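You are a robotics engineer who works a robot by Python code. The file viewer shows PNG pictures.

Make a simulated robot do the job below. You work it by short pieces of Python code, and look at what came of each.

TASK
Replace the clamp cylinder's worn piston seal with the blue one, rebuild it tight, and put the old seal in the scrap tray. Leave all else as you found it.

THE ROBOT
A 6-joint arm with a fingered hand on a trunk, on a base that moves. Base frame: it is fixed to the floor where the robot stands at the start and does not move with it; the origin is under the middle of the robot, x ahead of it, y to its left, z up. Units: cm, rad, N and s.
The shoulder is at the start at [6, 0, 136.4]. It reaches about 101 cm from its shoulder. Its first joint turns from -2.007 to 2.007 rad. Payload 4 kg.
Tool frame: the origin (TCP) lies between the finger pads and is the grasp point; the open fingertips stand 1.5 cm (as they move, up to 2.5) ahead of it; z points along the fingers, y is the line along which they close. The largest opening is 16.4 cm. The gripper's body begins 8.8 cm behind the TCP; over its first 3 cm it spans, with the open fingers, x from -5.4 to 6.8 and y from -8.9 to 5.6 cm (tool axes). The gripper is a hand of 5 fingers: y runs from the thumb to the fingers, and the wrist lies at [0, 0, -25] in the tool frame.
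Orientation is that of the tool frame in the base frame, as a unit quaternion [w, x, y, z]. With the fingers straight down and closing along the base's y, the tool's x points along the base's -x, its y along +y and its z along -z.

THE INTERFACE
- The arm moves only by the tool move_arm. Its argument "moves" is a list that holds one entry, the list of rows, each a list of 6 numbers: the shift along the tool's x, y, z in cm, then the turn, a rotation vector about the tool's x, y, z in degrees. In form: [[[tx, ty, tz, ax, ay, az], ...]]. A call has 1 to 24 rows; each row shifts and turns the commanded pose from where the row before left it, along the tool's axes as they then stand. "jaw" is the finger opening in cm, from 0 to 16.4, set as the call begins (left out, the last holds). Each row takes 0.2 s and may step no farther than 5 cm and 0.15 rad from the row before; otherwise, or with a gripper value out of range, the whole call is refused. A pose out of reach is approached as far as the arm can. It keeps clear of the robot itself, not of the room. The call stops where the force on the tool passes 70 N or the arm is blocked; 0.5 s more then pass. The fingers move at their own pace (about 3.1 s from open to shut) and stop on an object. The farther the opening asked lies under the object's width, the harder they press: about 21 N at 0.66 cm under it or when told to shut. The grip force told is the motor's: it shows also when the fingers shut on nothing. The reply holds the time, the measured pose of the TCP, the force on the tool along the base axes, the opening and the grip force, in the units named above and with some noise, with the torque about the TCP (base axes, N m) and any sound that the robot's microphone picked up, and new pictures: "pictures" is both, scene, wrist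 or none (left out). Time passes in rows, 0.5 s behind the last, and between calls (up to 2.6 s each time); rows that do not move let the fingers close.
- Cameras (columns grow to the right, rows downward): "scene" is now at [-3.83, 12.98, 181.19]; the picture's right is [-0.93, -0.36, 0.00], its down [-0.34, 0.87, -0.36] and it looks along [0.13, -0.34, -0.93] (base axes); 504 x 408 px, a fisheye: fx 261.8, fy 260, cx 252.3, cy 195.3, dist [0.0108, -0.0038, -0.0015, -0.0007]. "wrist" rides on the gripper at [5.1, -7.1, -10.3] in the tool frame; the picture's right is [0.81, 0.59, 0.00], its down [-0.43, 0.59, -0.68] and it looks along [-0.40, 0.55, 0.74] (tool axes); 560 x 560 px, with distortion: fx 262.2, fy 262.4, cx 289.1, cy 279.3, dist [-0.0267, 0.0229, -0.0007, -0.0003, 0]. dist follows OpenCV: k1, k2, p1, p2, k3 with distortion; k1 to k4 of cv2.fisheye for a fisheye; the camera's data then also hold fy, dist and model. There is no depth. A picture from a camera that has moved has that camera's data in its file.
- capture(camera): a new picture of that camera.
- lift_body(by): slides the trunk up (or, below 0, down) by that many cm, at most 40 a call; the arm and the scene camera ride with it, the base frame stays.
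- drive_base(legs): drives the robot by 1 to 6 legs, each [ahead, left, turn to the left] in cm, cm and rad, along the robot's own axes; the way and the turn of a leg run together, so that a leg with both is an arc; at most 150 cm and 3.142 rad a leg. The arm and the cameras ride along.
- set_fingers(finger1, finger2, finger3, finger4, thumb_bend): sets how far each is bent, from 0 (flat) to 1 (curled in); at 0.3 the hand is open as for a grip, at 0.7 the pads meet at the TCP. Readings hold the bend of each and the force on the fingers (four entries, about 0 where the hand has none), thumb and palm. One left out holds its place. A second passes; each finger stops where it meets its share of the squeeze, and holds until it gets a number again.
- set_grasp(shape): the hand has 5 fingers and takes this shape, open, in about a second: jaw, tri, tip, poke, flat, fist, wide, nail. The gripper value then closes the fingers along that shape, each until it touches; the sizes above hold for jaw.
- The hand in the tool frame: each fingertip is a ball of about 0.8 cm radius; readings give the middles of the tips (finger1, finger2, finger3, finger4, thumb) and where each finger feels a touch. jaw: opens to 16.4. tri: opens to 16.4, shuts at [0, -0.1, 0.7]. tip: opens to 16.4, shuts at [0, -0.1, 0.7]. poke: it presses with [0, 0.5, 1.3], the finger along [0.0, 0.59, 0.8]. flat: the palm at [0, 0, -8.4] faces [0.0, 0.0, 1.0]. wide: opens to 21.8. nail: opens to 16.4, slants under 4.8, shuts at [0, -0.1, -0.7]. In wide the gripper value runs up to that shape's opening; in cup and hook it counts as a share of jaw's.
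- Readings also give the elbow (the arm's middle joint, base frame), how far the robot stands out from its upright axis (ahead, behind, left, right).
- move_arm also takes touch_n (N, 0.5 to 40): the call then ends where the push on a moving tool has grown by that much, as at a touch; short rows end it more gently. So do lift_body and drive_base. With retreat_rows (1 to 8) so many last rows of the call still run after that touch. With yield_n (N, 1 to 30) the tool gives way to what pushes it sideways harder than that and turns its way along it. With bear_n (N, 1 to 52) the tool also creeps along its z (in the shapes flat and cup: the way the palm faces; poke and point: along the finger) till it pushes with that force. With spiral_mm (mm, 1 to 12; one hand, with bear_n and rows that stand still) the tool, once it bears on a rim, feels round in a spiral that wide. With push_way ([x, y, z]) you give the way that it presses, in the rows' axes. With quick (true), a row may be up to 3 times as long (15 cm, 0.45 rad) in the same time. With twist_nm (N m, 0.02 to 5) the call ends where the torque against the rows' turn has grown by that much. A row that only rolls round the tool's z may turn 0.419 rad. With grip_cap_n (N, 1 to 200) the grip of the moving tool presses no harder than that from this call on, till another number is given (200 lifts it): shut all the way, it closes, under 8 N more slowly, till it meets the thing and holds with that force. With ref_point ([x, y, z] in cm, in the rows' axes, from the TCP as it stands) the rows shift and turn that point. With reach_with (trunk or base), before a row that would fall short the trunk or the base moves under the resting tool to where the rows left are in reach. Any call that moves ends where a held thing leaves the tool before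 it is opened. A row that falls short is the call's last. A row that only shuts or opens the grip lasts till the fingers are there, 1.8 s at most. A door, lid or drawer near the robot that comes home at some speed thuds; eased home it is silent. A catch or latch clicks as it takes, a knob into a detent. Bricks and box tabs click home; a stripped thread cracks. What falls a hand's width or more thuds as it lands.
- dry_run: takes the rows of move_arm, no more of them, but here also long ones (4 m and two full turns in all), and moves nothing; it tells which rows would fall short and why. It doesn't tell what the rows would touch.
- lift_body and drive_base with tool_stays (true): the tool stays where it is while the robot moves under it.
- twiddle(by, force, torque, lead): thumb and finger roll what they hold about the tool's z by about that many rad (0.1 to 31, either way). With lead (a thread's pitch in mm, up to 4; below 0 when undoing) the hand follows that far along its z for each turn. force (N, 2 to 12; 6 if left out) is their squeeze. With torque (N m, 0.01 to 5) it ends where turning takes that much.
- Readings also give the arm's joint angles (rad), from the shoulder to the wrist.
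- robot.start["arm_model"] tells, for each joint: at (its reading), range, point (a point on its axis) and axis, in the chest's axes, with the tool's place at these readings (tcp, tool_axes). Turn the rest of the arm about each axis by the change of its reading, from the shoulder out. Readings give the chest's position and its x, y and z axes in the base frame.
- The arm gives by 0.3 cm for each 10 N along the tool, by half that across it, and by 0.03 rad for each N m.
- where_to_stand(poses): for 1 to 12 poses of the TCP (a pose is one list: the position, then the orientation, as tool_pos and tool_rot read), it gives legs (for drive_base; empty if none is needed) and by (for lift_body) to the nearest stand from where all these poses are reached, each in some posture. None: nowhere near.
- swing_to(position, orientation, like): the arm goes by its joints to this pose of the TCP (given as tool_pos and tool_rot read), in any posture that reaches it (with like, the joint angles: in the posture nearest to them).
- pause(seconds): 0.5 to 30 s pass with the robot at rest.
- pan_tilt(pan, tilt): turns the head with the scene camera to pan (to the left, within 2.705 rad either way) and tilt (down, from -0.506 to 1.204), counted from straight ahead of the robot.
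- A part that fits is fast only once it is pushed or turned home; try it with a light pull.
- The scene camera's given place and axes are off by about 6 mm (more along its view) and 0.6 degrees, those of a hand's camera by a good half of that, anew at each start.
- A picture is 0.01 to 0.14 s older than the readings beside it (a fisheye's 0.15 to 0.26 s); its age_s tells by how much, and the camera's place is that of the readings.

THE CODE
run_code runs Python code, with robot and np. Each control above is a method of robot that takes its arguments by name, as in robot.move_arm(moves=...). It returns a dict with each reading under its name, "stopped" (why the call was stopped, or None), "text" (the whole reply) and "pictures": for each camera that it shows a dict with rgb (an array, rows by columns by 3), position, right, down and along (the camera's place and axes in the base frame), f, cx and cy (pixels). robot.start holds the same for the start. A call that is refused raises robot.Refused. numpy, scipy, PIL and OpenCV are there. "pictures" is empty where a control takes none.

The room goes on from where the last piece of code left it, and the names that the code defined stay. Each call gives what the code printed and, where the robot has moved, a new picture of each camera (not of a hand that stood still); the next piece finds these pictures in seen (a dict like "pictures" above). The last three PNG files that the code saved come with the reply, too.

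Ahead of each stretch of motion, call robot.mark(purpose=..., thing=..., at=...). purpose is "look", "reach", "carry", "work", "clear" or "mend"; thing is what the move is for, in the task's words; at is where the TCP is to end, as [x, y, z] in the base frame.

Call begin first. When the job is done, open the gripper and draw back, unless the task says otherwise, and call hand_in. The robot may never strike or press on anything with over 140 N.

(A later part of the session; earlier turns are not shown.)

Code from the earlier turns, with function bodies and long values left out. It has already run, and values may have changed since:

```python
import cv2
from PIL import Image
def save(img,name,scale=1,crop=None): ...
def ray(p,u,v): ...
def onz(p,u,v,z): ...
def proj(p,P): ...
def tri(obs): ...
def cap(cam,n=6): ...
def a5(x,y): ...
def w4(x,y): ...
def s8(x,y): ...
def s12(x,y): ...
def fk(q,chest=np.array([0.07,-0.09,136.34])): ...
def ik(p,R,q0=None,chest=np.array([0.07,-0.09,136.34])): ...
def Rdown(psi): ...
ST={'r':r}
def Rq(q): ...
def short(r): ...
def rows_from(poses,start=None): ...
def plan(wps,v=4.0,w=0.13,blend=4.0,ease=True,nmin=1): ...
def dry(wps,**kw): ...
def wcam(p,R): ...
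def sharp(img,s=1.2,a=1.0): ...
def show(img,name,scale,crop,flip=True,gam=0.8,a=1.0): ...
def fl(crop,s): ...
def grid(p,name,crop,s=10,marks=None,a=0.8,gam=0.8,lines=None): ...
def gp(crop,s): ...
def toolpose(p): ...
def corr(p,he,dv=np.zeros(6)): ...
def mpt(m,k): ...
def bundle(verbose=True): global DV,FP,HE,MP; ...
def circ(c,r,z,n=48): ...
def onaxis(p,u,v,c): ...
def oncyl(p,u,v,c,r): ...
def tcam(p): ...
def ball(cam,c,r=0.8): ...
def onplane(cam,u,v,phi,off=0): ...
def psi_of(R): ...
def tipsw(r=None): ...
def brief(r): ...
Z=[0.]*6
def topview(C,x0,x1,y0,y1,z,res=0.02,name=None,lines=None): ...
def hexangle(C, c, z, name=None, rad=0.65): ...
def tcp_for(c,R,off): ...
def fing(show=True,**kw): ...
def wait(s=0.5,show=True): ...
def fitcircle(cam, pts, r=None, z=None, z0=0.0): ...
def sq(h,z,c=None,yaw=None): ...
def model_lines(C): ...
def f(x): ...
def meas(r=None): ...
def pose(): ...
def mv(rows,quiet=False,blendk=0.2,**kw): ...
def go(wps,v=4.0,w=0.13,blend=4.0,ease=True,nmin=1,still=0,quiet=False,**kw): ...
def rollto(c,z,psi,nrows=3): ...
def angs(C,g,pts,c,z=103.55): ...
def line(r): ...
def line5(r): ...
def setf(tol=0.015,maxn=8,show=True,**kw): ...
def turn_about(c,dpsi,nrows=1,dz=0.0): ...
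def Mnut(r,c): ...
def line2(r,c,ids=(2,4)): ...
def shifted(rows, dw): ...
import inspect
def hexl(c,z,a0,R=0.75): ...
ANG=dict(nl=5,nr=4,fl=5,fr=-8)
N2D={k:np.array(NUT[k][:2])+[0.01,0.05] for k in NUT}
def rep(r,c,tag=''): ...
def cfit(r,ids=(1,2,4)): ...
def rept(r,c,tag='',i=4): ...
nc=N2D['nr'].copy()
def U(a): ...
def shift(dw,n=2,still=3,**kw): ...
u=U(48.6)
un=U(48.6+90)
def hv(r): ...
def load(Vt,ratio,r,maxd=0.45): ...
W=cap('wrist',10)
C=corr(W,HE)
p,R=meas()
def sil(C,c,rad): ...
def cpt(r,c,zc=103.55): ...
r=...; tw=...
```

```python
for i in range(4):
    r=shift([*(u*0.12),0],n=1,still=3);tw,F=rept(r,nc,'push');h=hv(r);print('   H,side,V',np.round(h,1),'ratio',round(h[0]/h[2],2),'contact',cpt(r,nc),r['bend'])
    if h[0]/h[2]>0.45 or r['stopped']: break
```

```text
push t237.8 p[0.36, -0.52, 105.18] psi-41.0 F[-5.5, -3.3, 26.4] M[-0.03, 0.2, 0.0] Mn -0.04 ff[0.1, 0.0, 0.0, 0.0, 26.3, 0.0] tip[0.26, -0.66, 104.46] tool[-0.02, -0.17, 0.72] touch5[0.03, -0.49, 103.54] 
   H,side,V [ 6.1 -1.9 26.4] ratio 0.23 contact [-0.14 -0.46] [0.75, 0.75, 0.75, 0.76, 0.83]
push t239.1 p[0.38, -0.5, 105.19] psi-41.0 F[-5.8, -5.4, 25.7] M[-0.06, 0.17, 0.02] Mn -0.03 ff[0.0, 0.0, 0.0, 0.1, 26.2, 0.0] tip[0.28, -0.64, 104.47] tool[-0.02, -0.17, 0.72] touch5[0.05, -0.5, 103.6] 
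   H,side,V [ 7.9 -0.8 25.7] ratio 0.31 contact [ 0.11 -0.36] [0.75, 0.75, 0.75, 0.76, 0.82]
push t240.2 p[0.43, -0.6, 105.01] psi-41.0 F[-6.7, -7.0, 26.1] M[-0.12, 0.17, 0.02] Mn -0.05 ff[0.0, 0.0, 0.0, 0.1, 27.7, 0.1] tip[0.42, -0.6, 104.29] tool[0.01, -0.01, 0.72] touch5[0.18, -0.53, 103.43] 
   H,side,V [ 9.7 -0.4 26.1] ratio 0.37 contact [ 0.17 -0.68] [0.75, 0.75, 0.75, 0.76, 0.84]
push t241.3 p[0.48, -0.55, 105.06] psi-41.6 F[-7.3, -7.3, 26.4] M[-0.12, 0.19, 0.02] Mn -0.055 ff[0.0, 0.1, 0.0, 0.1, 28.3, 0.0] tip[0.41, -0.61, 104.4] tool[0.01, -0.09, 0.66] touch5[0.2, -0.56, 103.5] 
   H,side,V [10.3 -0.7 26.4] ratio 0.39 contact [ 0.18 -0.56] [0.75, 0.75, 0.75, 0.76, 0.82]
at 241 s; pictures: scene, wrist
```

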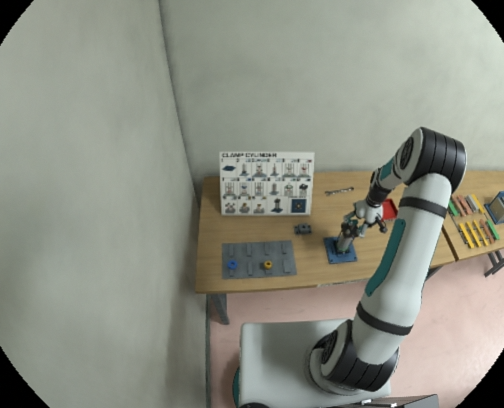

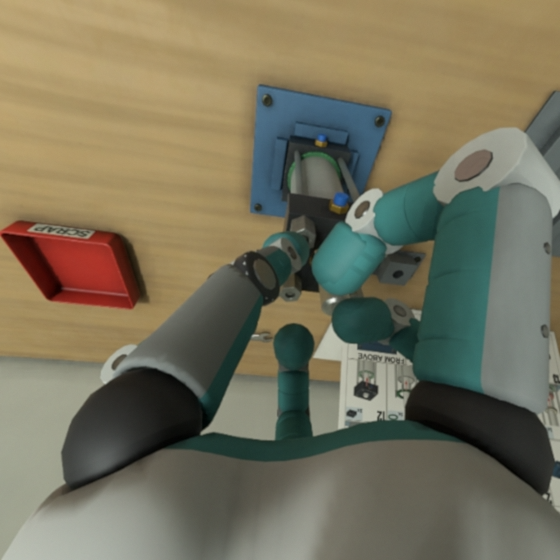

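```python
for i in range(5):
    r=shift([*(u*0.0),0.2 if i<3 else 0.12],n=1,still=3);tw,F=rept(r,nc,'up');h=hv(r);print('   H,side,V',np.round(h,1),'ratio',round(h[0]/h[2],2),'tip limit',round((7.2+42/h[2])/17.5,2),'contact',cpt(r,nc))
    if h[2]<4.5 or r['stopped']: break
W=cap('wrist',8);C=corr(W,HE)
grid(C,'w.png',(240,205,350,360),s=6,lines=[proj(C,hexl(N2D[k],z,ANG[k])) for k in ('nr','fr') for z in (103.55,)]+[proj(C,hexl(N2D['nr'],102.2,4))])
```

```text
up t242.3 p[0.48, -0.56, 104.99] psi-41.6 F[-7.5, -6.4, 23.1] M[-0.11, 0.19, 0.03] Mn -0.042 ff[0.0, 0.1, 0.0, 0.0, 25.7, 0.0] tip[0.38, -0.72, 104.38] tool[-0.03, -0.19, 0.61] touch5[0.14, -0.61, 103.55] 
   H,side,V [ 9.7 -1.4 23.1] ratio 0.42 tip limit 0.52 contact [ 0.15 -0.58]
up t243.6 p[0.56, -0.36, 105.05] psi-41.5 F[-7.0, -6.2, 19.7] M[-0.12, 0.15, 0.02] Mn -0.04 ff[0.0, 0.1, 0.1, 0.0, 21.4, 0.0] tip[0.5, -0.44, 104.38] tool[-0.01, -0.1, 0.67] touch5[0.31, -0.3, 103.48] 
   H,side,V [ 9.3 -1.2 19.7] ratio 0.47 tip limit 0.53 contact [ 0.33 -0.53]
up t244.5 p[0.63, -0.3, 105.17] psi-41.5 F[-6.4, -6.4, 16.4] M[-0.14, 0.19, 0.01] Mn -0.05 ff[0.0, 0.0, 0.0, 0.0, 19.0, 0.1] tip[0.57, -0.38, 104.5] tool[-0.01, -0.1, 0.67] touch5[0.38, -0.31, 103.56] 
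   H,side,V [ 9.  -0.5 16.4] ratio 0.55 tip limit 0.56 contact [ 0.16 -0.57]
up t245.8 p[0.86, 0.1, 104.73] psi-41.5 F[1.8, 1.6, 2.0] M[0.05, -0.01, -0.03] Mn -0.018 ff[0.0, 0.0, 0.1, 0.1, 4.4, 0.0] tip[1.05, 0.31, 104.24] tool[0.0, 0.28, 0.49] touch5[0.49, 0.41, 103.56] 
   H,side,V [-2.4  0.3  2. ] ratio -1.21 tip limit 1.61 contact [0.27 0.62]
at 246 s; pictures: scene, wrist, w.png
```

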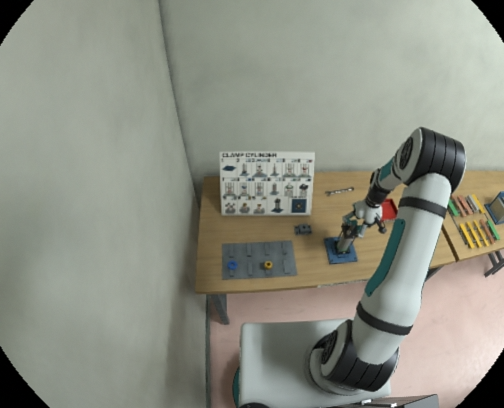

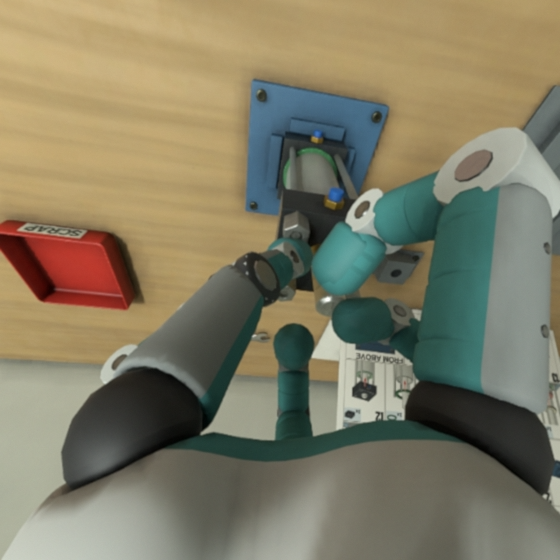

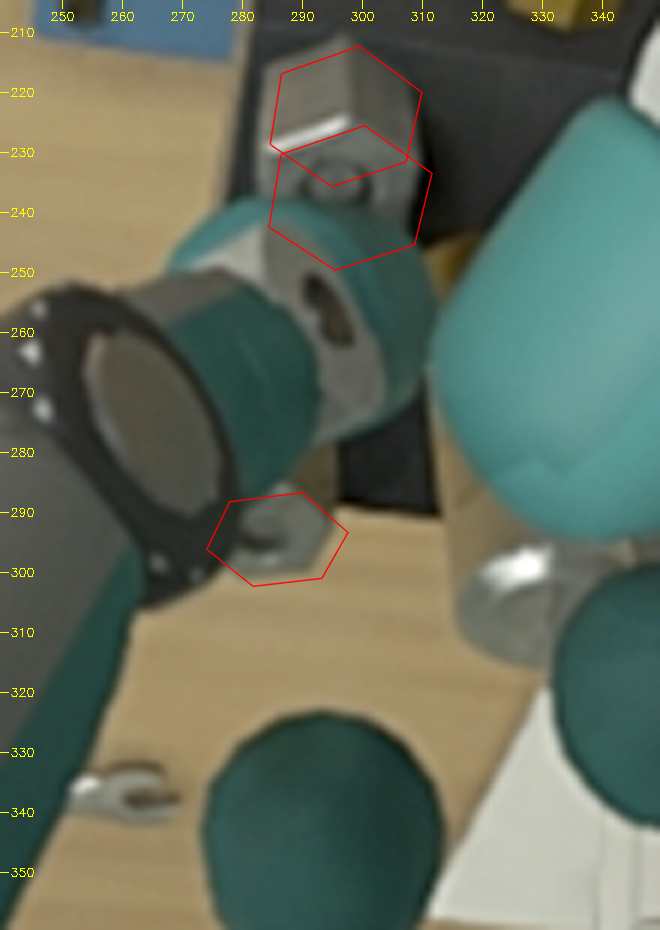

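```python
TC=tcam(W)
def hitx(uv,x):
    d=ray(TC,np.array([uv],float))[0] if True else None
    return np.round(TC['position']+d*(x-TC['position'][0])/d[0],2)
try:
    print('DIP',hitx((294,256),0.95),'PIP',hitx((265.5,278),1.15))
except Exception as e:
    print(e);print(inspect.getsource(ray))
print(ST['r']['fingertips'])
grid(W,'w.png',(40,170,560,500),s=2)
```

```text
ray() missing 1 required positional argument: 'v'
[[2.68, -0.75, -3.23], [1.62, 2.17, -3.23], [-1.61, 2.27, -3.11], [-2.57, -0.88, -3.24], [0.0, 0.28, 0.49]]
at 246 s; pictures: w.png
```

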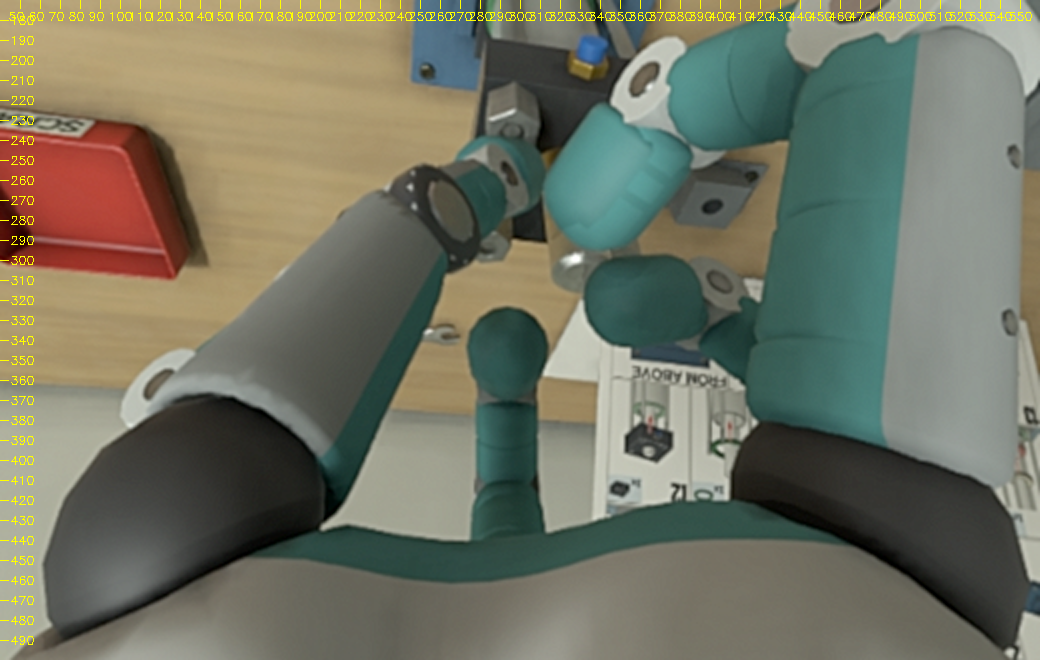

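```python
print('thumb DIP',onplane(TC,294,256,270,0.9),'PIP',onplane(TC,265.5,278,270,1.1),'base housing',onplane(TC,150,440,270,1.2),'prox start',onplane(TC,170,385,270,1.1))
print('f1 DIP',onplane(TC,362,211,342,0.9),'f1 PIP',onplane(TC,472,166,342,1.1),'base',onplane(TC,480,440,342,1.2))
print('f2 DIP',onplane(TC,398,310,54,0.9))
```

```text
thumb DIP (1.29, -1.47) PIP (3.13, -4.61) base housing (5.05, -9.36) prox start (4.97, -8.6)
f1 DIP (4.78, -2.79) f1 PIP (7.34, -5.02) base (5.16, -9.39)
f2 DIP (4.63, -2.67)
at 246 s; pictures: none, as the robot has not moved
```

```python
p,R=meas();ST['cmd']=(p,R)
tip=np.array([*(nc+[0.40,-0.80]),104.75]);R2=Rdown(-41.4);tgt=tip-R2@np.array([0,0.3,0.5])
robot.mark(purpose='reach',thing='near-right nut',at=list(tgt))
r=go([(p+[0,-0.1,0.6],R),(tgt,R2)],v=0.6,blend=0.3,still=2,quiet=True);rept(r,nc,'hover')
W=cap('wrist',8);C=corr(W,HE)
ims=[]
for k in ('nr','fr'):
    c=N2D[k];ims.append(cv2.resize(topview(C,c[0]-1.5,c[0]+1.5,c[1]-1.5,c[1]+1.5,103.55,res=0.006,lines=[hexl(c,103.55,ANG[k],0.73),circ(c,0.3,103.55)]),(500,500)))
Image.fromarray(np.hstack(ims)).save('n.png')
```

```text
hover t247.1 p[0.14, -1.16, 105.1] psi-41.5 F[0.2, 0.0, 0.3] M[-0.01, 0.0, 0.0] Mn 0.002 ff[0.0, 0.0, 0.0, 0.1, 0.1, 0.0] tip[0.07, -1.21, 104.38] tool[0.02, -0.08, 0.72]
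at 247 s; pictures: scene, wrist, n.png
```

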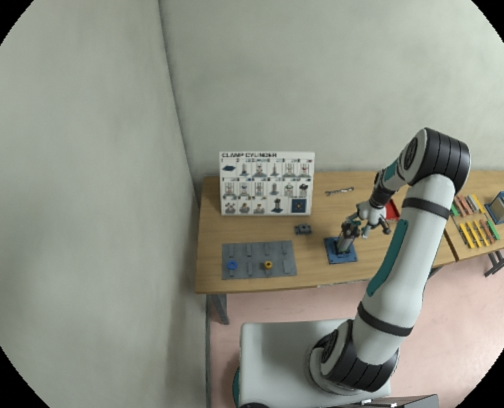

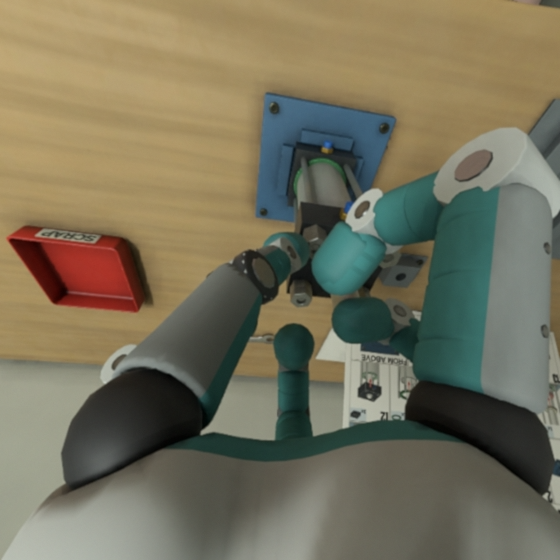

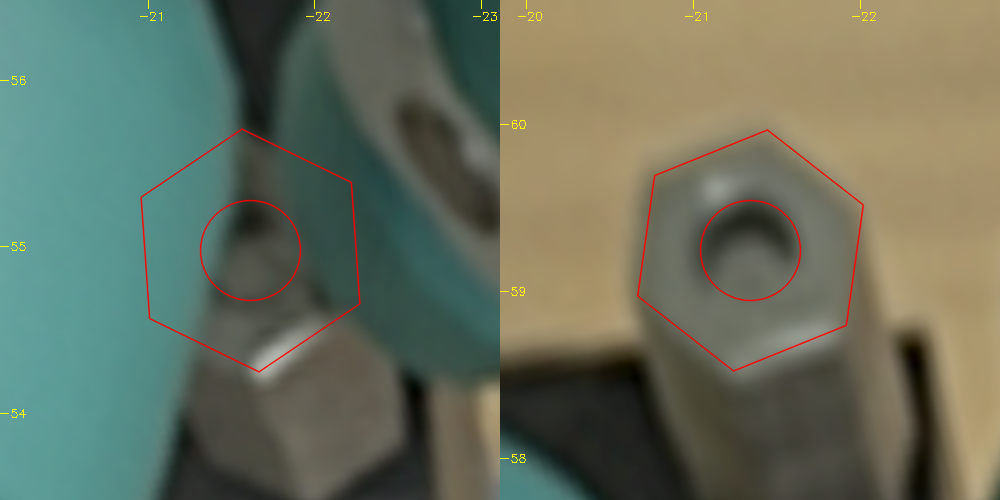

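```python
def show_h(r,tag):
    tw,F=rept(r,nc,tag);h=hv(r);cp=cpt(r,nc) if h[2]>4 else None
    print('   H,side,V',np.round(h,1),'ratio',round(h[0]/max(h[2],.1),2),'contact',cp,'lever',None if cp is None else round(float(-cp@un),2));return tw,h
robot.mark(purpose='work',thing='near-right nut (loosen)',at=[nc[0]+0.55,nc[1]-0.7,104.9])
r=shift([0.3,0.33,0.12],n=1,still=1);tw,h=show_h(r,'mv')
d=np.array([*(nc+[0.44,-0.80]-tw[:2]),104.3-tw[2]-0.2]);print(d)
r=shift(d,n=2);tw,h=show_h(r,'dn')
```

```text
mv t247.6 p[0.43, -0.72, 105.32] psi-41.5 F[0.1, 0.2, 0.6] M[-0.01, 0.0, -0.02] Mn -0.018 ff[0.1, 0.0, 0.1, 0.0, 0.1, 0.1] tip[0.47, -0.65, 104.62] tool[0.01, 0.08, 0.7] 
   H,side,V [-0.2 -0.1  0.6] ratio -0.36 contact None lever None
[-0.03434457 -0.14945359 -0.5201216 ]
dn t248.9 p[0.35, -0.97, 105.05] psi-41.5 F[-0.9, -0.3, 5.0] M[0.04, -0.02, 0.01] Mn 0.0 ff[0.0, 0.0, 0.1, 0.0, 5.2, 0.0] tip[0.46, -0.79, 104.42] tool[0.04, 0.21, 0.63] touch5[0.11, -0.63, 103.56] 
   H,side,V [ 0.8 -0.5  5. ] ratio 0.16 contact [ 0.91 -0.5 ] lever 1.01
at 249 s; pictures: scene, wrist
```

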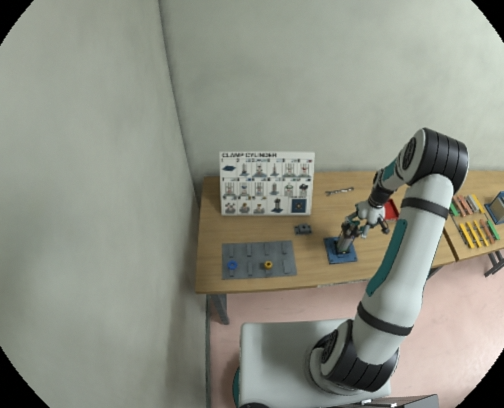

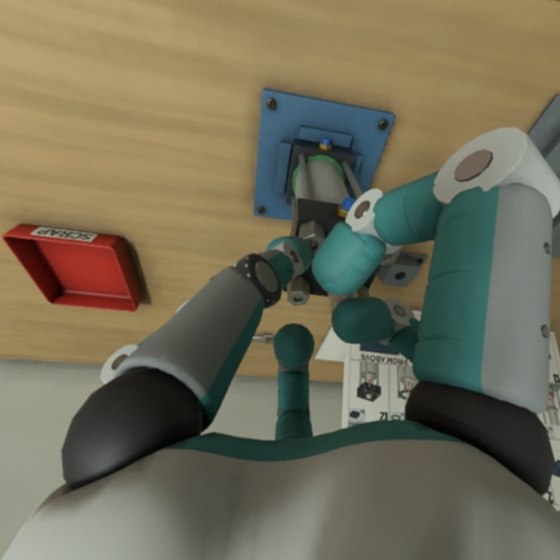

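```python
def load(Vt,ratio,r,maxd=0.55,kH=0.024):
    H,Sd,Vv=hv(r)
    d=np.array([*(u*(ratio*Vt-H)*kH+un*(0-Sd)*0.012),-(Vt-Vv)*0.033])
    n=np.linalg.norm(d)
    if n>maxd: d*=maxd/n
    r=shift(d,n=2);tw,h=show_h(r,'ld');return r,tw,h
for Vt in (18,28,38,46):
    r,tw,h=load(Vt,0.37,r)
    if tw[2]<104.1 or r['stopped']: break
```

```text
ld t250.0 p[0.39, -0.95, 105.03] psi-41.3 F[-3.6, -0.7, 14.3] M[0.02, 0.08, 0.01] Mn -0.027 ff[0.1, 0.0, 0.1, 0.1, 15.0, 0.0] tip[0.54, -0.87, 104.41] tool[-0.06, 0.16, 0.62] touch5[0.1, -0.6, 103.48] 
   H,side,V [ 2.9 -2.2 14.3] ratio 0.2 contact [ 0.16 -0.71] lever 0.59
ld t251.2 p[0.47, -0.86, 104.99] psi-41.3 F[-5.8, -3.2, 24.0] M[0.04, 0.16, 0.01] Mn -0.055 ff[0.0, 0.1, 0.0, 0.0, 24.6, 0.1] tip[0.52, -0.88, 104.37] tool[-0.05, 0.02, 0.62] touch5[0.18, -0.57, 103.43] 
   H,side,V [ 6.3 -2.2 24. ] ratio 0.26 contact [ 0.14 -0.54] lever 0.46
ld t252.7 p[0.47, -0.85, 105.02] psi-41.3 F[-9.0, -6.8, 35.8] M[0.0, 0.19, 0.05] Mn -0.058 ff[0.1, 0.0, 0.0, 0.0, 36.6, 0.0] tip[0.49, -0.79, 104.47] tool[0.03, 0.06, 0.55] touch5[0.18, -0.61, 103.51] 
   H,side,V [11.  -2.2 35.8] ratio 0.31 contact [ 0.25 -0.62] lever 0.6
ld t254.0 p[0.47, -0.85, 105.14] psi-41.3 F[-10.7, -7.5, 43.2] M[0.04, 0.32, 0.03] Mn -0.096 ff[0.0, 0.0, 0.1, 0.0, 45.3, 0.0] tip[0.55, -0.75, 104.47] tool[0.0, 0.13, 0.67] touch5[0.16, -0.58, 103.54] 
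   H,side,V [12.7 -3.1 43.2] ratio 0.29 contact [ 0.13 -0.52] lever 0.44
at 254 s; pictures: scene, wrist
```

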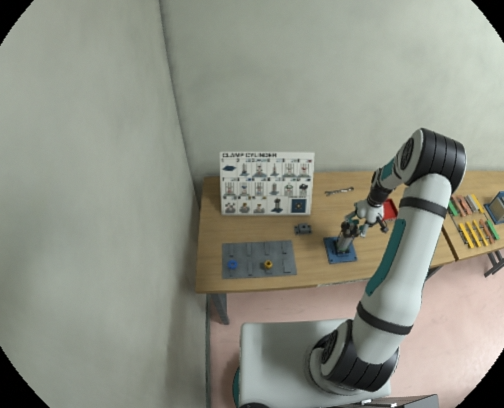

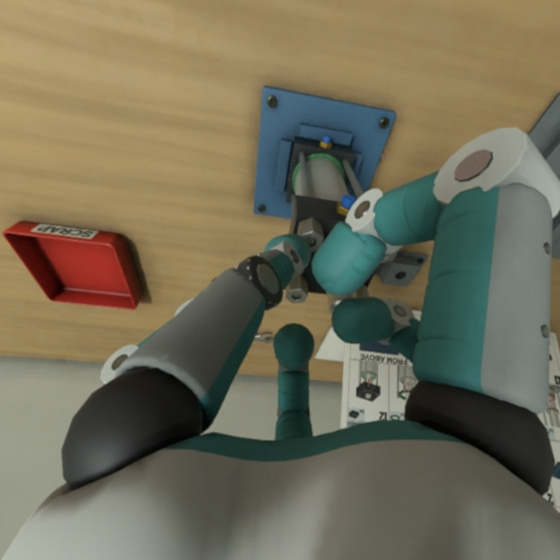

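```python
r=mv([[-0.06,0.03,0,0,2.5,0]]*2+[Z]*3,quiet=True);tw,h=show_h(r,'tilt')
for Vt,ra in ((48,0.37),(53,0.39)):
    if tw[2]<104.1 or r['stopped']: break
    r,tw,h=load(Vt,ra,r,kH=0.028)
```

```text
tilt t255.4 p[0.65, -0.75, 105.05] psi-41.0 F[-9.7, -6.3, 43.6] M[-0.02, 0.39, 0.03] Mn -0.084 ff[0.1, 0.0, 0.1, 0.0, 42.9, 0.0] tip[0.55, -0.8, 104.43] tool[-0.01, -0.1, 0.62] touch5[0.25, -0.48, 103.57] 
   H,side,V [11.2 -3.1 43.6] ratio 0.26 contact [ 0.13 -0.55] lever 0.46
ld t256.5 p[0.67, -0.73, 105.09] psi-41.2 F[-11.7, -8.9, 47.6] M[0.01, 0.37, 0.05] Mn -0.094 ff[0.1, 0.0, 0.0, 0.1, 47.4, 0.0] tip[0.55, -0.74, 104.32] tool[0.02, -0.08, 0.77] touch5[0.19, -0.45, 103.48] 
   H,side,V [14.4 -2.9 47.6] ratio 0.3 contact [ 0.25 -0.43] lever 0.47
ld t257.7 p[0.7, -0.81, 104.96] psi-41.2 F[-13.8, -10.1, 50.3] M[-0.04, 0.42, 0.09] Mn -0.093 ff[0.0, 0.0, 0.1, 0.0, 49.5, 0.0] tip[0.61, -0.81, 104.4] tool[0.02, -0.06, 0.56] touch5[0.38, -0.68, 103.5] 
   H,side,V [16.7 -3.7 50.3] ratio 0.33 contact [ 0.28 -0.61] lever 0.61
at 258 s; pictures: scene, wrist
```

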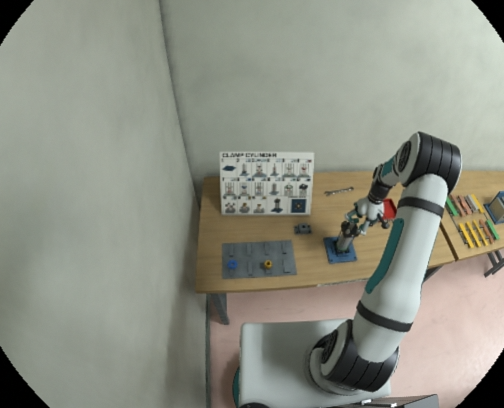

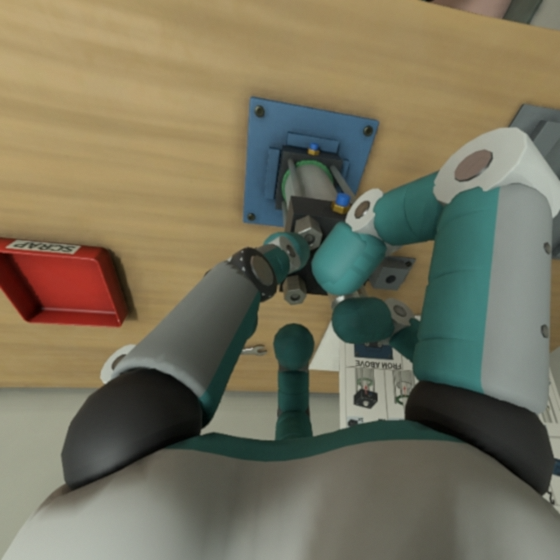

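```python
for i in range(4):
    H,Sd,Vv=hv(r)
    d=np.array([*(u*0.17+un*(-Sd)*0.012),-np.clip((56-Vv)*0.033,-0.1,0.12)])
    r=shift(d,n=1);tw,h=show_h(r,'push')
    if tw[2]<104.1 or r['stopped'] or h[0]<H-1.5 or h[0]/h[2]>0.43: break
W=cap('wrist',8);C=corr(W,HE)
grid(C,'w.png',(250,195,350,320),s=8,lines=[proj(C,hexl(N2D[k],z,ANG[k],0.73)) for k in ('nr','fr') for z in (103.55,)]+[proj(C,hexl(N2D['nr'],102.2,4,0.73))])
```

```text
push t259.0 p[1.27, -0.61, 103.67] psi-41.3 F[-1.8, -9.2, 25.2] M[0.17, 0.07, 0.03] Mn -0.097 ff[0.0, 1.1, 0.1, 0.0, 0.6, 0.1] tip[1.21, -0.72, 102.98] tool[-0.08, -0.12, 0.69] touch2[2.01, 1.93, 106.24] touch5[1.04, -0.84, 102.14] 
   H,side,V [ 8.1  4.7 25.2] ratio 0.32 contact [0.75 0.69] lever 0.11
at 259 s; pictures: scene, wrist, w.png
```

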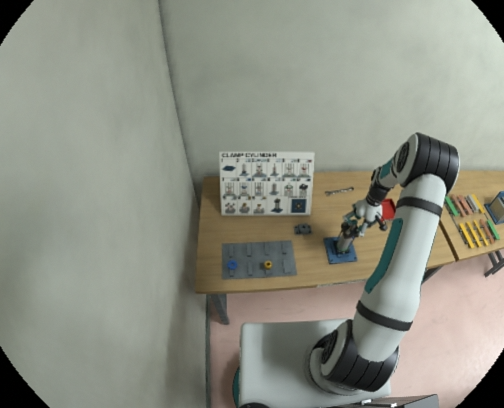

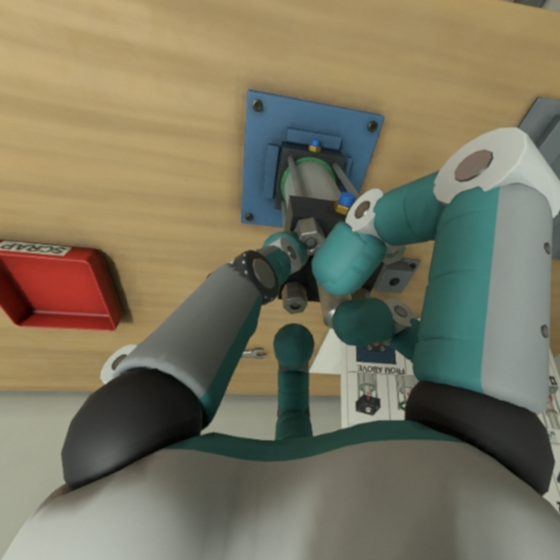

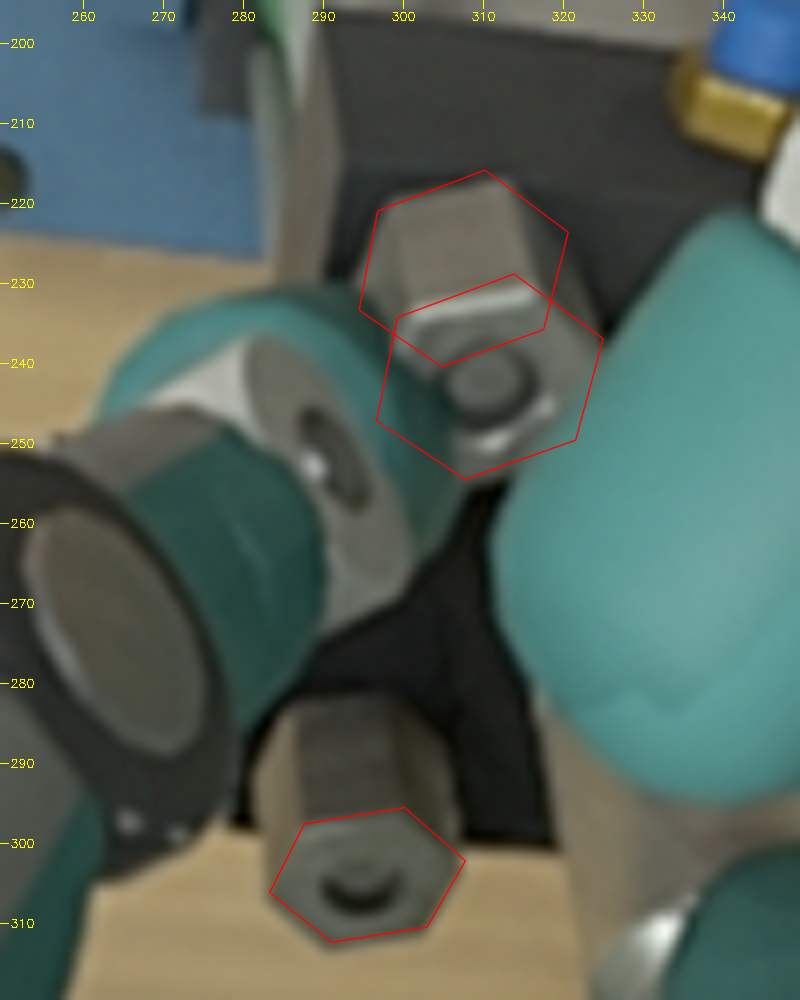

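```python
ims=[]
for k,angs_ in (('nr',(4,-8)),('fr',(-8,))):
    c=N2D[k]
    for a0 in angs_:
        ims.append(cv2.resize(topview(C,c[0]-1.5,c[0]+1.5,c[1]-1.5,c[1]+1.5,103.55,res=0.006,lines=[hexl(c,103.55,a0,0.73)]),(500,500)))
c=N2D['nr'];ims.append(cv2.resize(topview(C,c[0]-1.5,c[0]+1.5,c[1]-1.5,c[1]+1.5,103.55,res=0.006),(500,500)))
Image.fromarray(np.vstack([np.hstack(ims[:2]),np.hstack(ims[2:])])).save('n.png')
print(ST['r']['text'])
```

```text
time_s: 259.0
tool_pos: [56.25, -22.22, 103.67]
tool_rot: [-0.038, 0.352, 0.935, 0.012]
force: [0.4, -6.1, 13.6]
mean force: [-1.8, -9.16, 25.15]
moment: [0.17, 0.07, 0.03]
grip_width: 0.0
grasp_force: 0.1
shape: poke
bend: [0.75, 0.76, 0.75, 0.76, 0.82]
finger forces: [0.0, 1.1, 0.1, 0.0, 0.6, 0.1]
fingertips: [[2.68, -0.75, -3.23], [1.66, 2.19, -3.32], [-1.61, 2.27, -3.11], [-2.57, -0.88, -3.24], [-0.08, -0.12, 0.69]]
touch: [-, [1.32, 2.38, -2.48], -, -, [-0.1, -0.32, 1.53]]
joint angles: [0.422, 0.817, 0.0, 1.646, 0.024, 0.757, -1.292]
elbow: [31.91, -11.42, 157.8]
joints allow a turn about the tool's z of: [4.189, -1.571]
trunk travel left (down, up): [-89.2, 9.8]
robot x, y, heading: [0.49, -0.26, -0.003]
stands out: [65.2, 30.8, 30.8, 30.8]
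chest position: [0.06, -0.17, 136.38]
chest axes: [[1.0, 0.0, -0.0001], [0.0, 1.0, 0.0006], [0.0001, -0.0006, 1.0]]
head pan, tilt: [-0.002, 0.848]
stops so far: 1, the hardest at 90 N
at 259 s; pictures: n.png
```

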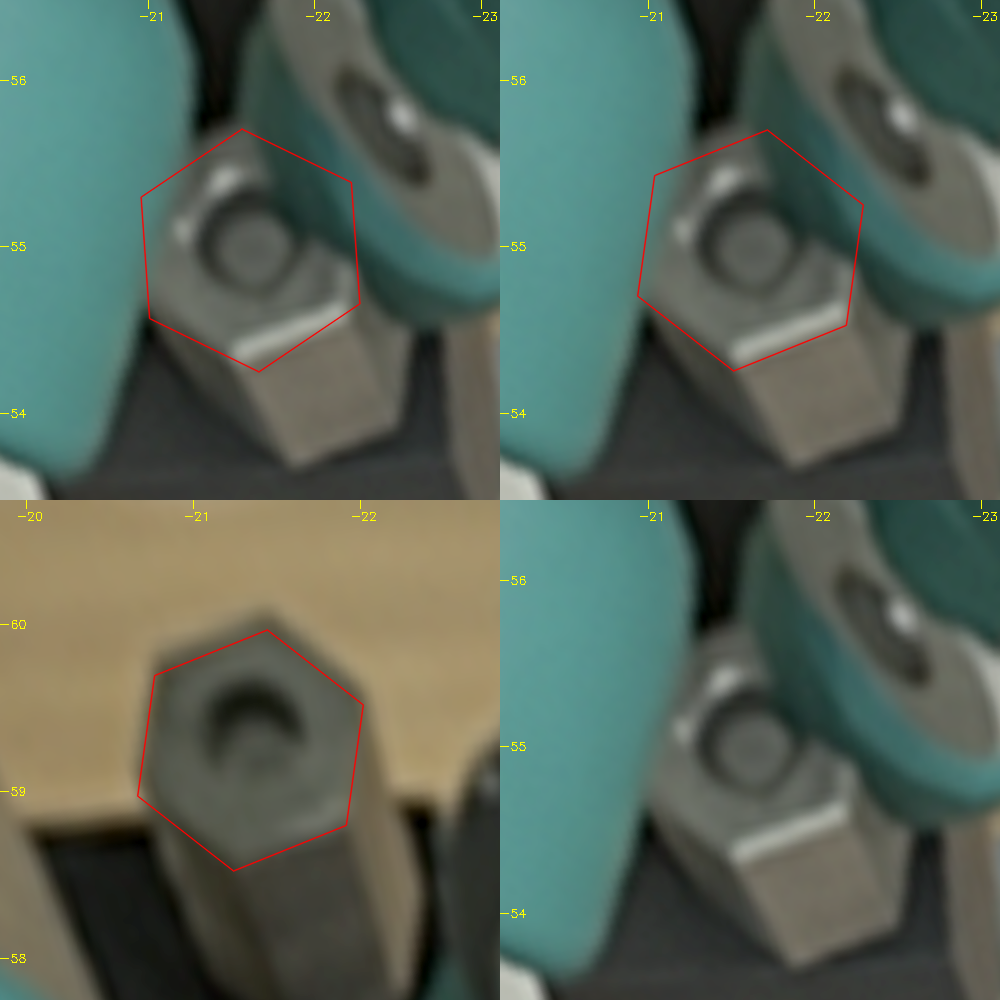

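```python
ANG['nr']=-8
p,R=meas();ST['cmd']=(p,R)
robot.mark(purpose='reach',thing='near-right nut',at=[nc[0],nc[1],103.9])
r=mv([[0,0,-0.6,0,0,0]],quiet=True);ST['cmd']=meas(r);p,R=pose()
r=go([(p+[0,-0.1,1.6],R),(np.array([nc[0],nc[1],108.6]),Rdown(-60))],v=2.0,blend=1.0,quiet=True);brief(r)
r=robot.set_grasp(shape='tip');ST['r']=r
r=mv(rollto(nc,108.4,-175,8)+[Z]*3,quiet=True,jaw=2.3);rep(r,nc,'above')
W=cap('wrist',8);C=corr(W,HE)
ims=[]
for k in ('nr','fr','fl','nl'):
    c=N2D[k];ims.append(cv2.resize(topview(C,c[0]-1.5,c[0]+1.5,c[1]-1.5,c[1]+1.5,103.55,res=0.006,lines=[hexl(c,103.55,ANG[k],0.73)]),(500,500)))
Image.fromarray(np.vstack([np.hstack(ims[:2]),np.hstack(ims[2:])])).save('n.png')
```

```text
t 261.2 p [54.8, -21.26, 107.97] psi -60.3 F [-0.8, 0.2, 0.0] M [-0.03, -0.02, -0.01] w 0.0 gf 0.1 ff [0.1, 0.1, 0.1, 0.0, 0.0, 0.0] 
   >> stops so far: 1, the hardest at 90 N
above t264.8 p[-0.02, 0.01, 108.62] psi-174.8 F[0.2, -0.1, -0.0] M[0.01, 0.0, 0.0] Mn 0.0 ff[0.0, 0.0, 0.0] r[1.86, 1.86, 2.31] a[-46.0, -121.0, 94.0] z[108.0, 108.03, 108.01] tool[[1.18, 1.47, 0.62], [-1.07, 1.52, 0.6], [0.05, -2.3, 0.61]]
at 265 s; pictures: scene, wrist, n.png
```

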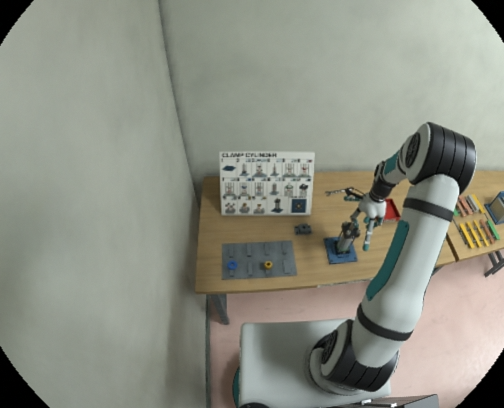

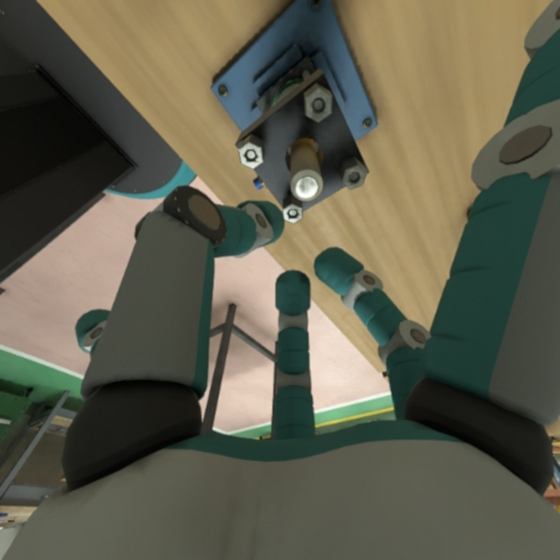

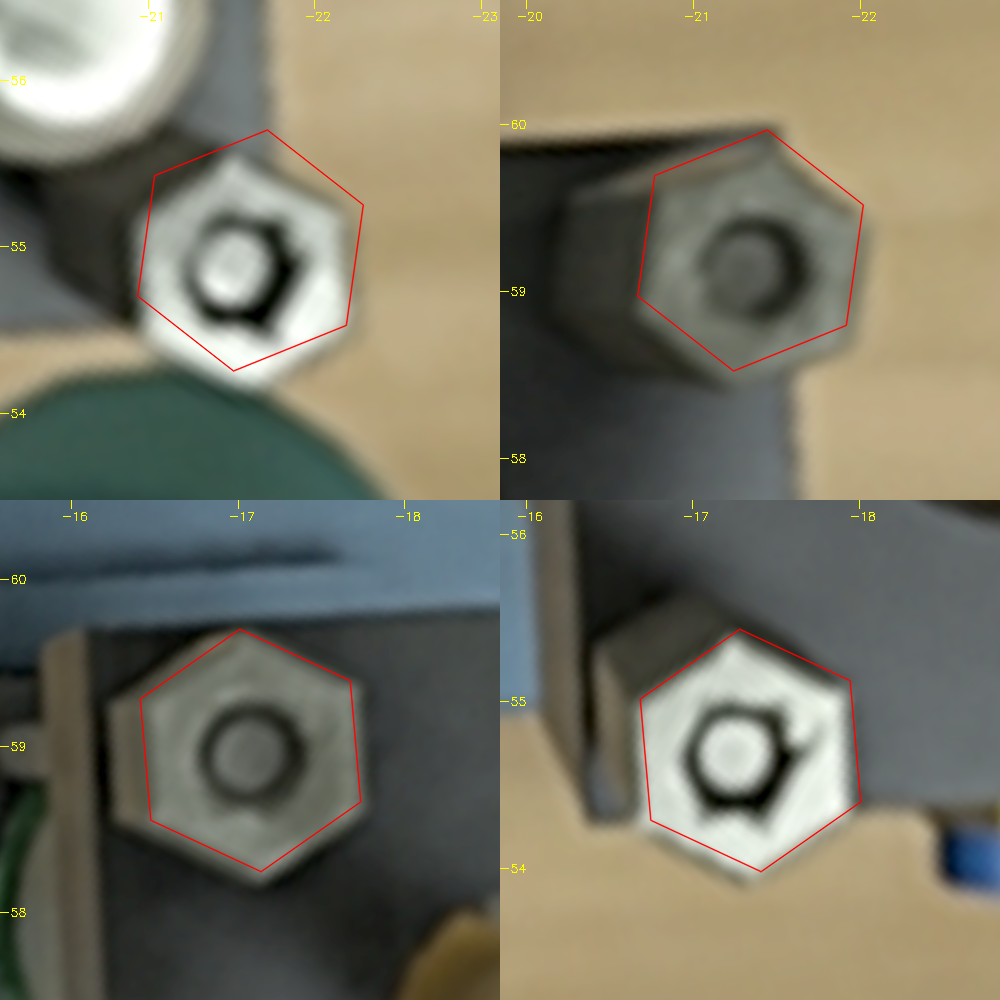

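```python
nc=N2D['nr']+[-0.1,0.03]
ST['cmd']=meas();R=Rdown(-175)
r=go([(np.array([*nc,103.95]),R)],v=1.6,still=1,quiet=True,jaw=1.9);rep(r,nc,'down')
p,Rm=meas(r);d=np.array([*nc,103.9])-p
r=mv([list(Rm.T@d)+[0,0,0]]+[Z]*3,quiet=True,jaw=0.75);rep(r,nc,'grip')
robot.mark(purpose='work',thing='near-right nut (undo)',at=[nc[0],nc[1],103.9])
for i in range(2):
    r=mv([[0,0,0,0,0,-14]]+[Z]*2,quiet=True);rad,zz,F=rep(r,nc,'turn')
    if abs(Mnut(r,nc))>0.1 or np.hypot(*F[:2])>2.5: break
W=cap('wrist',8);C=corr(W,HE)
c=nc;Image.fromarray(cv2.resize(topview(C,c[0]-2,c[0]+2,c[1]-2,c[1]+2,103.55,res=0.006,lines=[hexl(c,103.55,4,0.73)]),(700,700))).save('n.png')
```

```text
down t266.3 p[0.04, 0.11, 103.9] psi-174.7 F[-0.8, -0.4, 0.2] M[0.02, 0.01, -0.01] Mn -0.009 ff[0.0, 0.0, 0.1] r[1.53, 1.46, 1.72] a[-44.0, -122.0, 94.0] z[103.27, 103.35, 103.35] tool[[0.95, 1.26, 0.63], [-0.94, 1.27, 0.55], [-0.02, -1.61, 0.55]] 
grip t267.6 p[-0.13, -0.03, 103.81] psi-174.7 F[1.0, 0.1, -0.0] M[0.01, -0.02, -0.03] Mn -0.03 ff[7.2, 5.7, 9.6] r[1.37, 1.25, 1.2] a[-49.0, -126.0, 101.0] z[103.22, 103.31, 103.24] tool[[0.93, 1.09, 0.59], [-0.69, 0.93, 0.5], [0.02, -1.21, 0.57]] 
turn t268.7 p[-0.07, 0.02, 103.73] psi-161.0 F[1.4, 1.2, -0.1] M[0.04, -0.02, -0.07] Mn -0.071 ff[8.8, 10.8, 15.7] r[1.2, 1.31, 1.25] a[-37.0, -119.0, 111.0] z[103.14, 103.26, 103.16] tool[[0.73, 1.04, 0.59], [-0.91, 0.92, 0.47], [0.02, -1.21, 0.57]] 
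turn t269.8 p[-0.11, -0.36, 103.92] psi-147.0 F[-1.2, -1.6, 0.0] M[0.01, 0.02, 0.01] Mn 0.007 ff[9.2, 4.9, 9.6] r[1.39, 1.31, 0.91] a[-29.0, -92.0, 139.0] z[103.29, 103.44, 103.39] tool[[0.93, 0.99, 0.63], [-0.47, 0.83, 0.48], [0.04, -1.12, 0.53]]
at 270 s; pictures: scene, wrist, n.png
```

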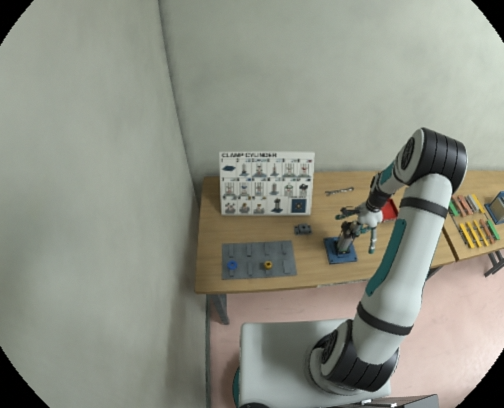

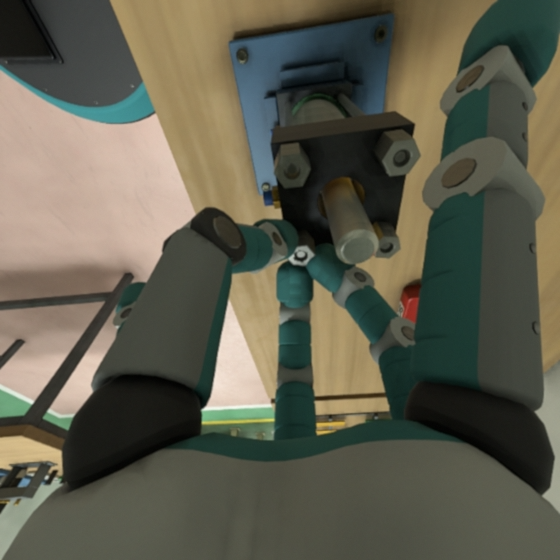

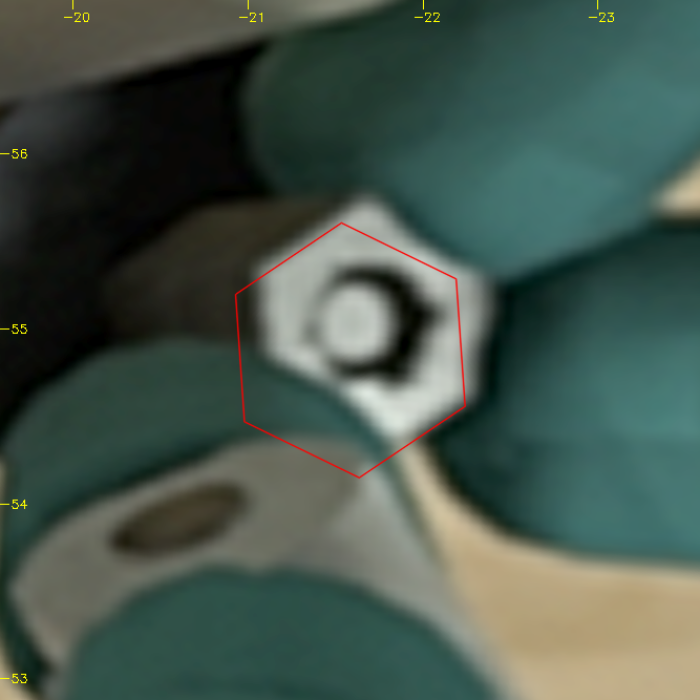

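```python
def snap(tag,a0=4,n=4):
    W=cap('wrist',n);C=corr(W,HE);c=nc
    im=cv2.resize(topview(C,c[0]-1.3,c[0]+1.3,c[1]-1.3,c[1]+1.3,103.55,res=0.006,lines=[hexl(c,103.55,a0,0.73)]),(420,420))
    cv2.putText(im,tag,(40,410),0,0.6,(0,255,255),2);return im
def sheet(ims,name='n.png',k=3):
    ims=list(ims)
    while len(ims)%k: ims.append(np.zeros_like(ims[0]))
    Image.fromarray(np.vstack([np.hstack(ims[i:i+k]) for i in range(0,len(ims),k)])).save(name)
def step(dpsi,r,z=103.87,jaw=None,kF=0.07,still=2):
    p,R=meas(r);F=np.array(r.get('mean force',r['force']))
    d=np.array([*np.clip(F[:2]*kF,-0.2,0.2),np.clip(z-p[2],-0.15,0.15)*0.7])
    n=max(1,int(np.ceil(abs(dpsi)/8.4)));kw={} if jaw is None else dict(jaw=jaw)
    return mv([list(R.T@d/n)+[0,0,-dpsi/n]]*n+[Z]*still,quiet=True,**kw)
ims=[]
for i in range(3):
    r=step(-10,r,jaw=0.6 if i==0 else None);rad,zz,F=rep(r,nc,'cw');ims.append(snap(f"psi {psi_of(meas(r)[1]):.0f} M {Mnut(r,nc)}"))
    if np.hypot(*F[:2])>3 or r['stopped']: break
sheet(ims)
```

```text
cw t270.7 p[-0.13, -0.27, 103.89] psi-157.0 F[-1.6, -0.9, 0.1] M[-0.02, -0.01, 0.06] Mn 0.057 ff[15.0, 6.2, 17.0] r[1.49, 1.24, 0.8] a[-31.0, -99.0, 130.0] z[103.3, 103.48, 103.36] tool[[1.1, 1.01, 0.59], [-0.43, 0.86, 0.41], [-0.01, -0.96, 0.53]] 
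cw t272.0 p[-0.23, -0.32, 103.87] psi-166.8 F[-1.9, 0.7, 0.2] M[-0.05, -0.04, 0.11] Mn 0.102 ff[16.2, 4.0, 18.6] r[1.58, 1.18, 0.78] a[-42.0, -114.0, 126.0] z[103.33, 103.61, 103.44] tool[[1.19, 1.04, 0.54], [-0.41, 0.69, 0.26], [0.0, -0.98, 0.43]] 
cw t273.3 p[-0.43, -0.28, 103.93] psi-176.9 F[-2.1, -1.2, 0.3] M[0.02, 0.0, -0.05] Mn -0.051 ff[0.0, 0.0, 0.1] r[0.99, 1.26, 0.58] a[-91.0, -138.0, 149.0] z[103.46, 103.46, 103.66] tool[[0.37, 0.73, 0.47], [-0.54, 0.53, 0.47], [-0.04, -0.58, 0.27]]
at 273 s; pictures: scene, wrist, n.png
```

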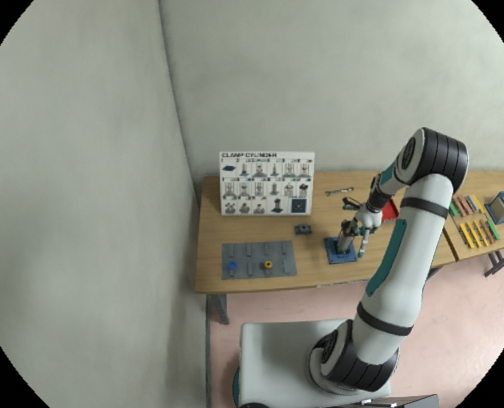

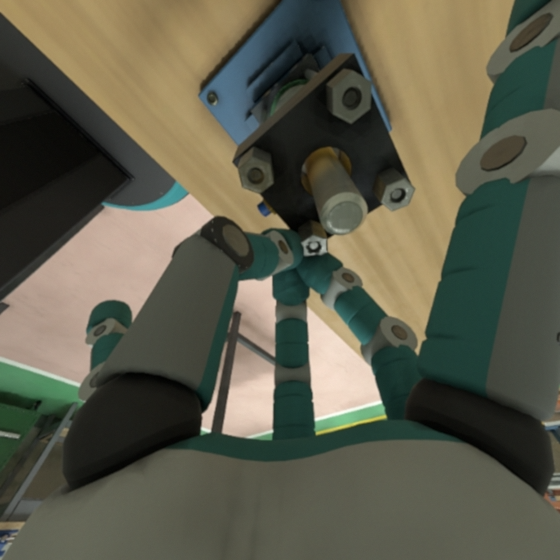

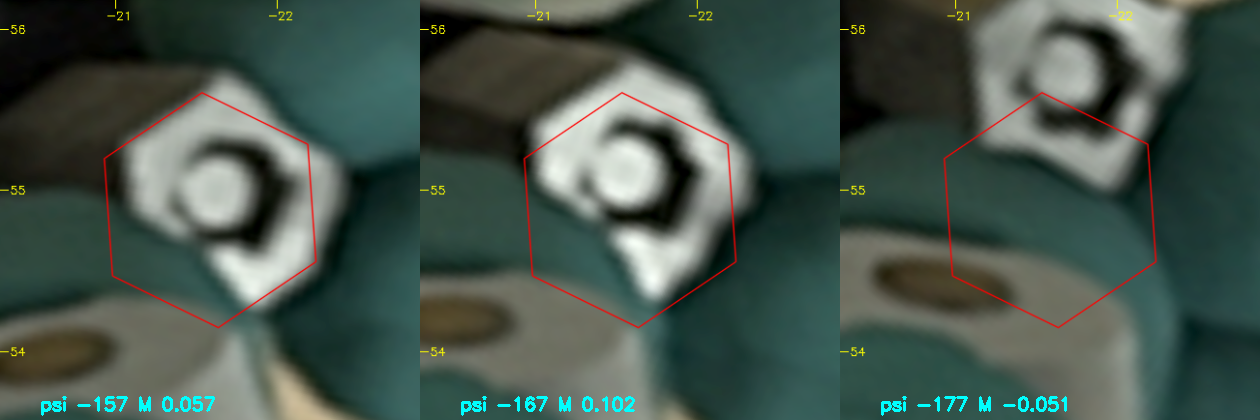

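```python
robot.mark(purpose='mend',thing='clamp cylinder (let it back upright)',at=[nc[0],nc[1],103.85])
p,R=meas();ST['cmd']=(p,R)
r=mv([list(R.T@np.array([-0.15,0,0]))+[0,0,0]]*3+[Z],quiet=True,jaw=1.5);rep(r,nc,'ease')
p,R=meas();d=np.array([*nc,103.85])-p
r=mv([list(R.T@d/3)+[0,0,-1]]*3+[Z]*2,quiet=True,jaw=2.1);rep(r,nc,'open')
ims=[snap('open')]
W=cap('wrist',6);C=corr(W,HE)
for k in ('fr','fl','nl'):
    c=N2D[k];ims.append(cv2.resize(topview(C,c[0]-1.3,c[0]+1.3,c[1]-1.3,c[1]+1.3,103.55,res=0.006,lines=[hexl(c,103.55,ANG[k],0.73)]),(420,420)))
sheet(ims,k=2)
```

```text
ease t274.3 p[-0.83, -0.15, 103.79] psi-176.8 F[-0.1, -0.2, 0.4] M[0.01, -0.01, 0.02] Mn 0.022 ff[0.3, 0.0, 0.0] r[1.43, 2.12, 1.72] a[-81.0, -140.0, 121.0] z[103.08, 103.12, 103.21] tool[[0.97, 1.32, 0.72], [-0.87, 1.16, 0.66], [0.02, -1.62, 0.58]] 
open t275.4 p[0.04, 0.1, 103.93] psi-174.0 F[-0.0, -0.3, 0.3] M[-0.03, 0.01, -0.03] Mn -0.03 ff[0.1, 0.1, 0.0] r[1.88, 1.71, 1.9] a[-43.0, -119.0, 93.0] z[103.34, 103.24, 103.25] tool[[1.18, 1.52, 0.59], [-1.04, 1.49, 0.68], [0.06, -1.8, 0.68]]
at 275 s; pictures: scene, wrist, n.png
```

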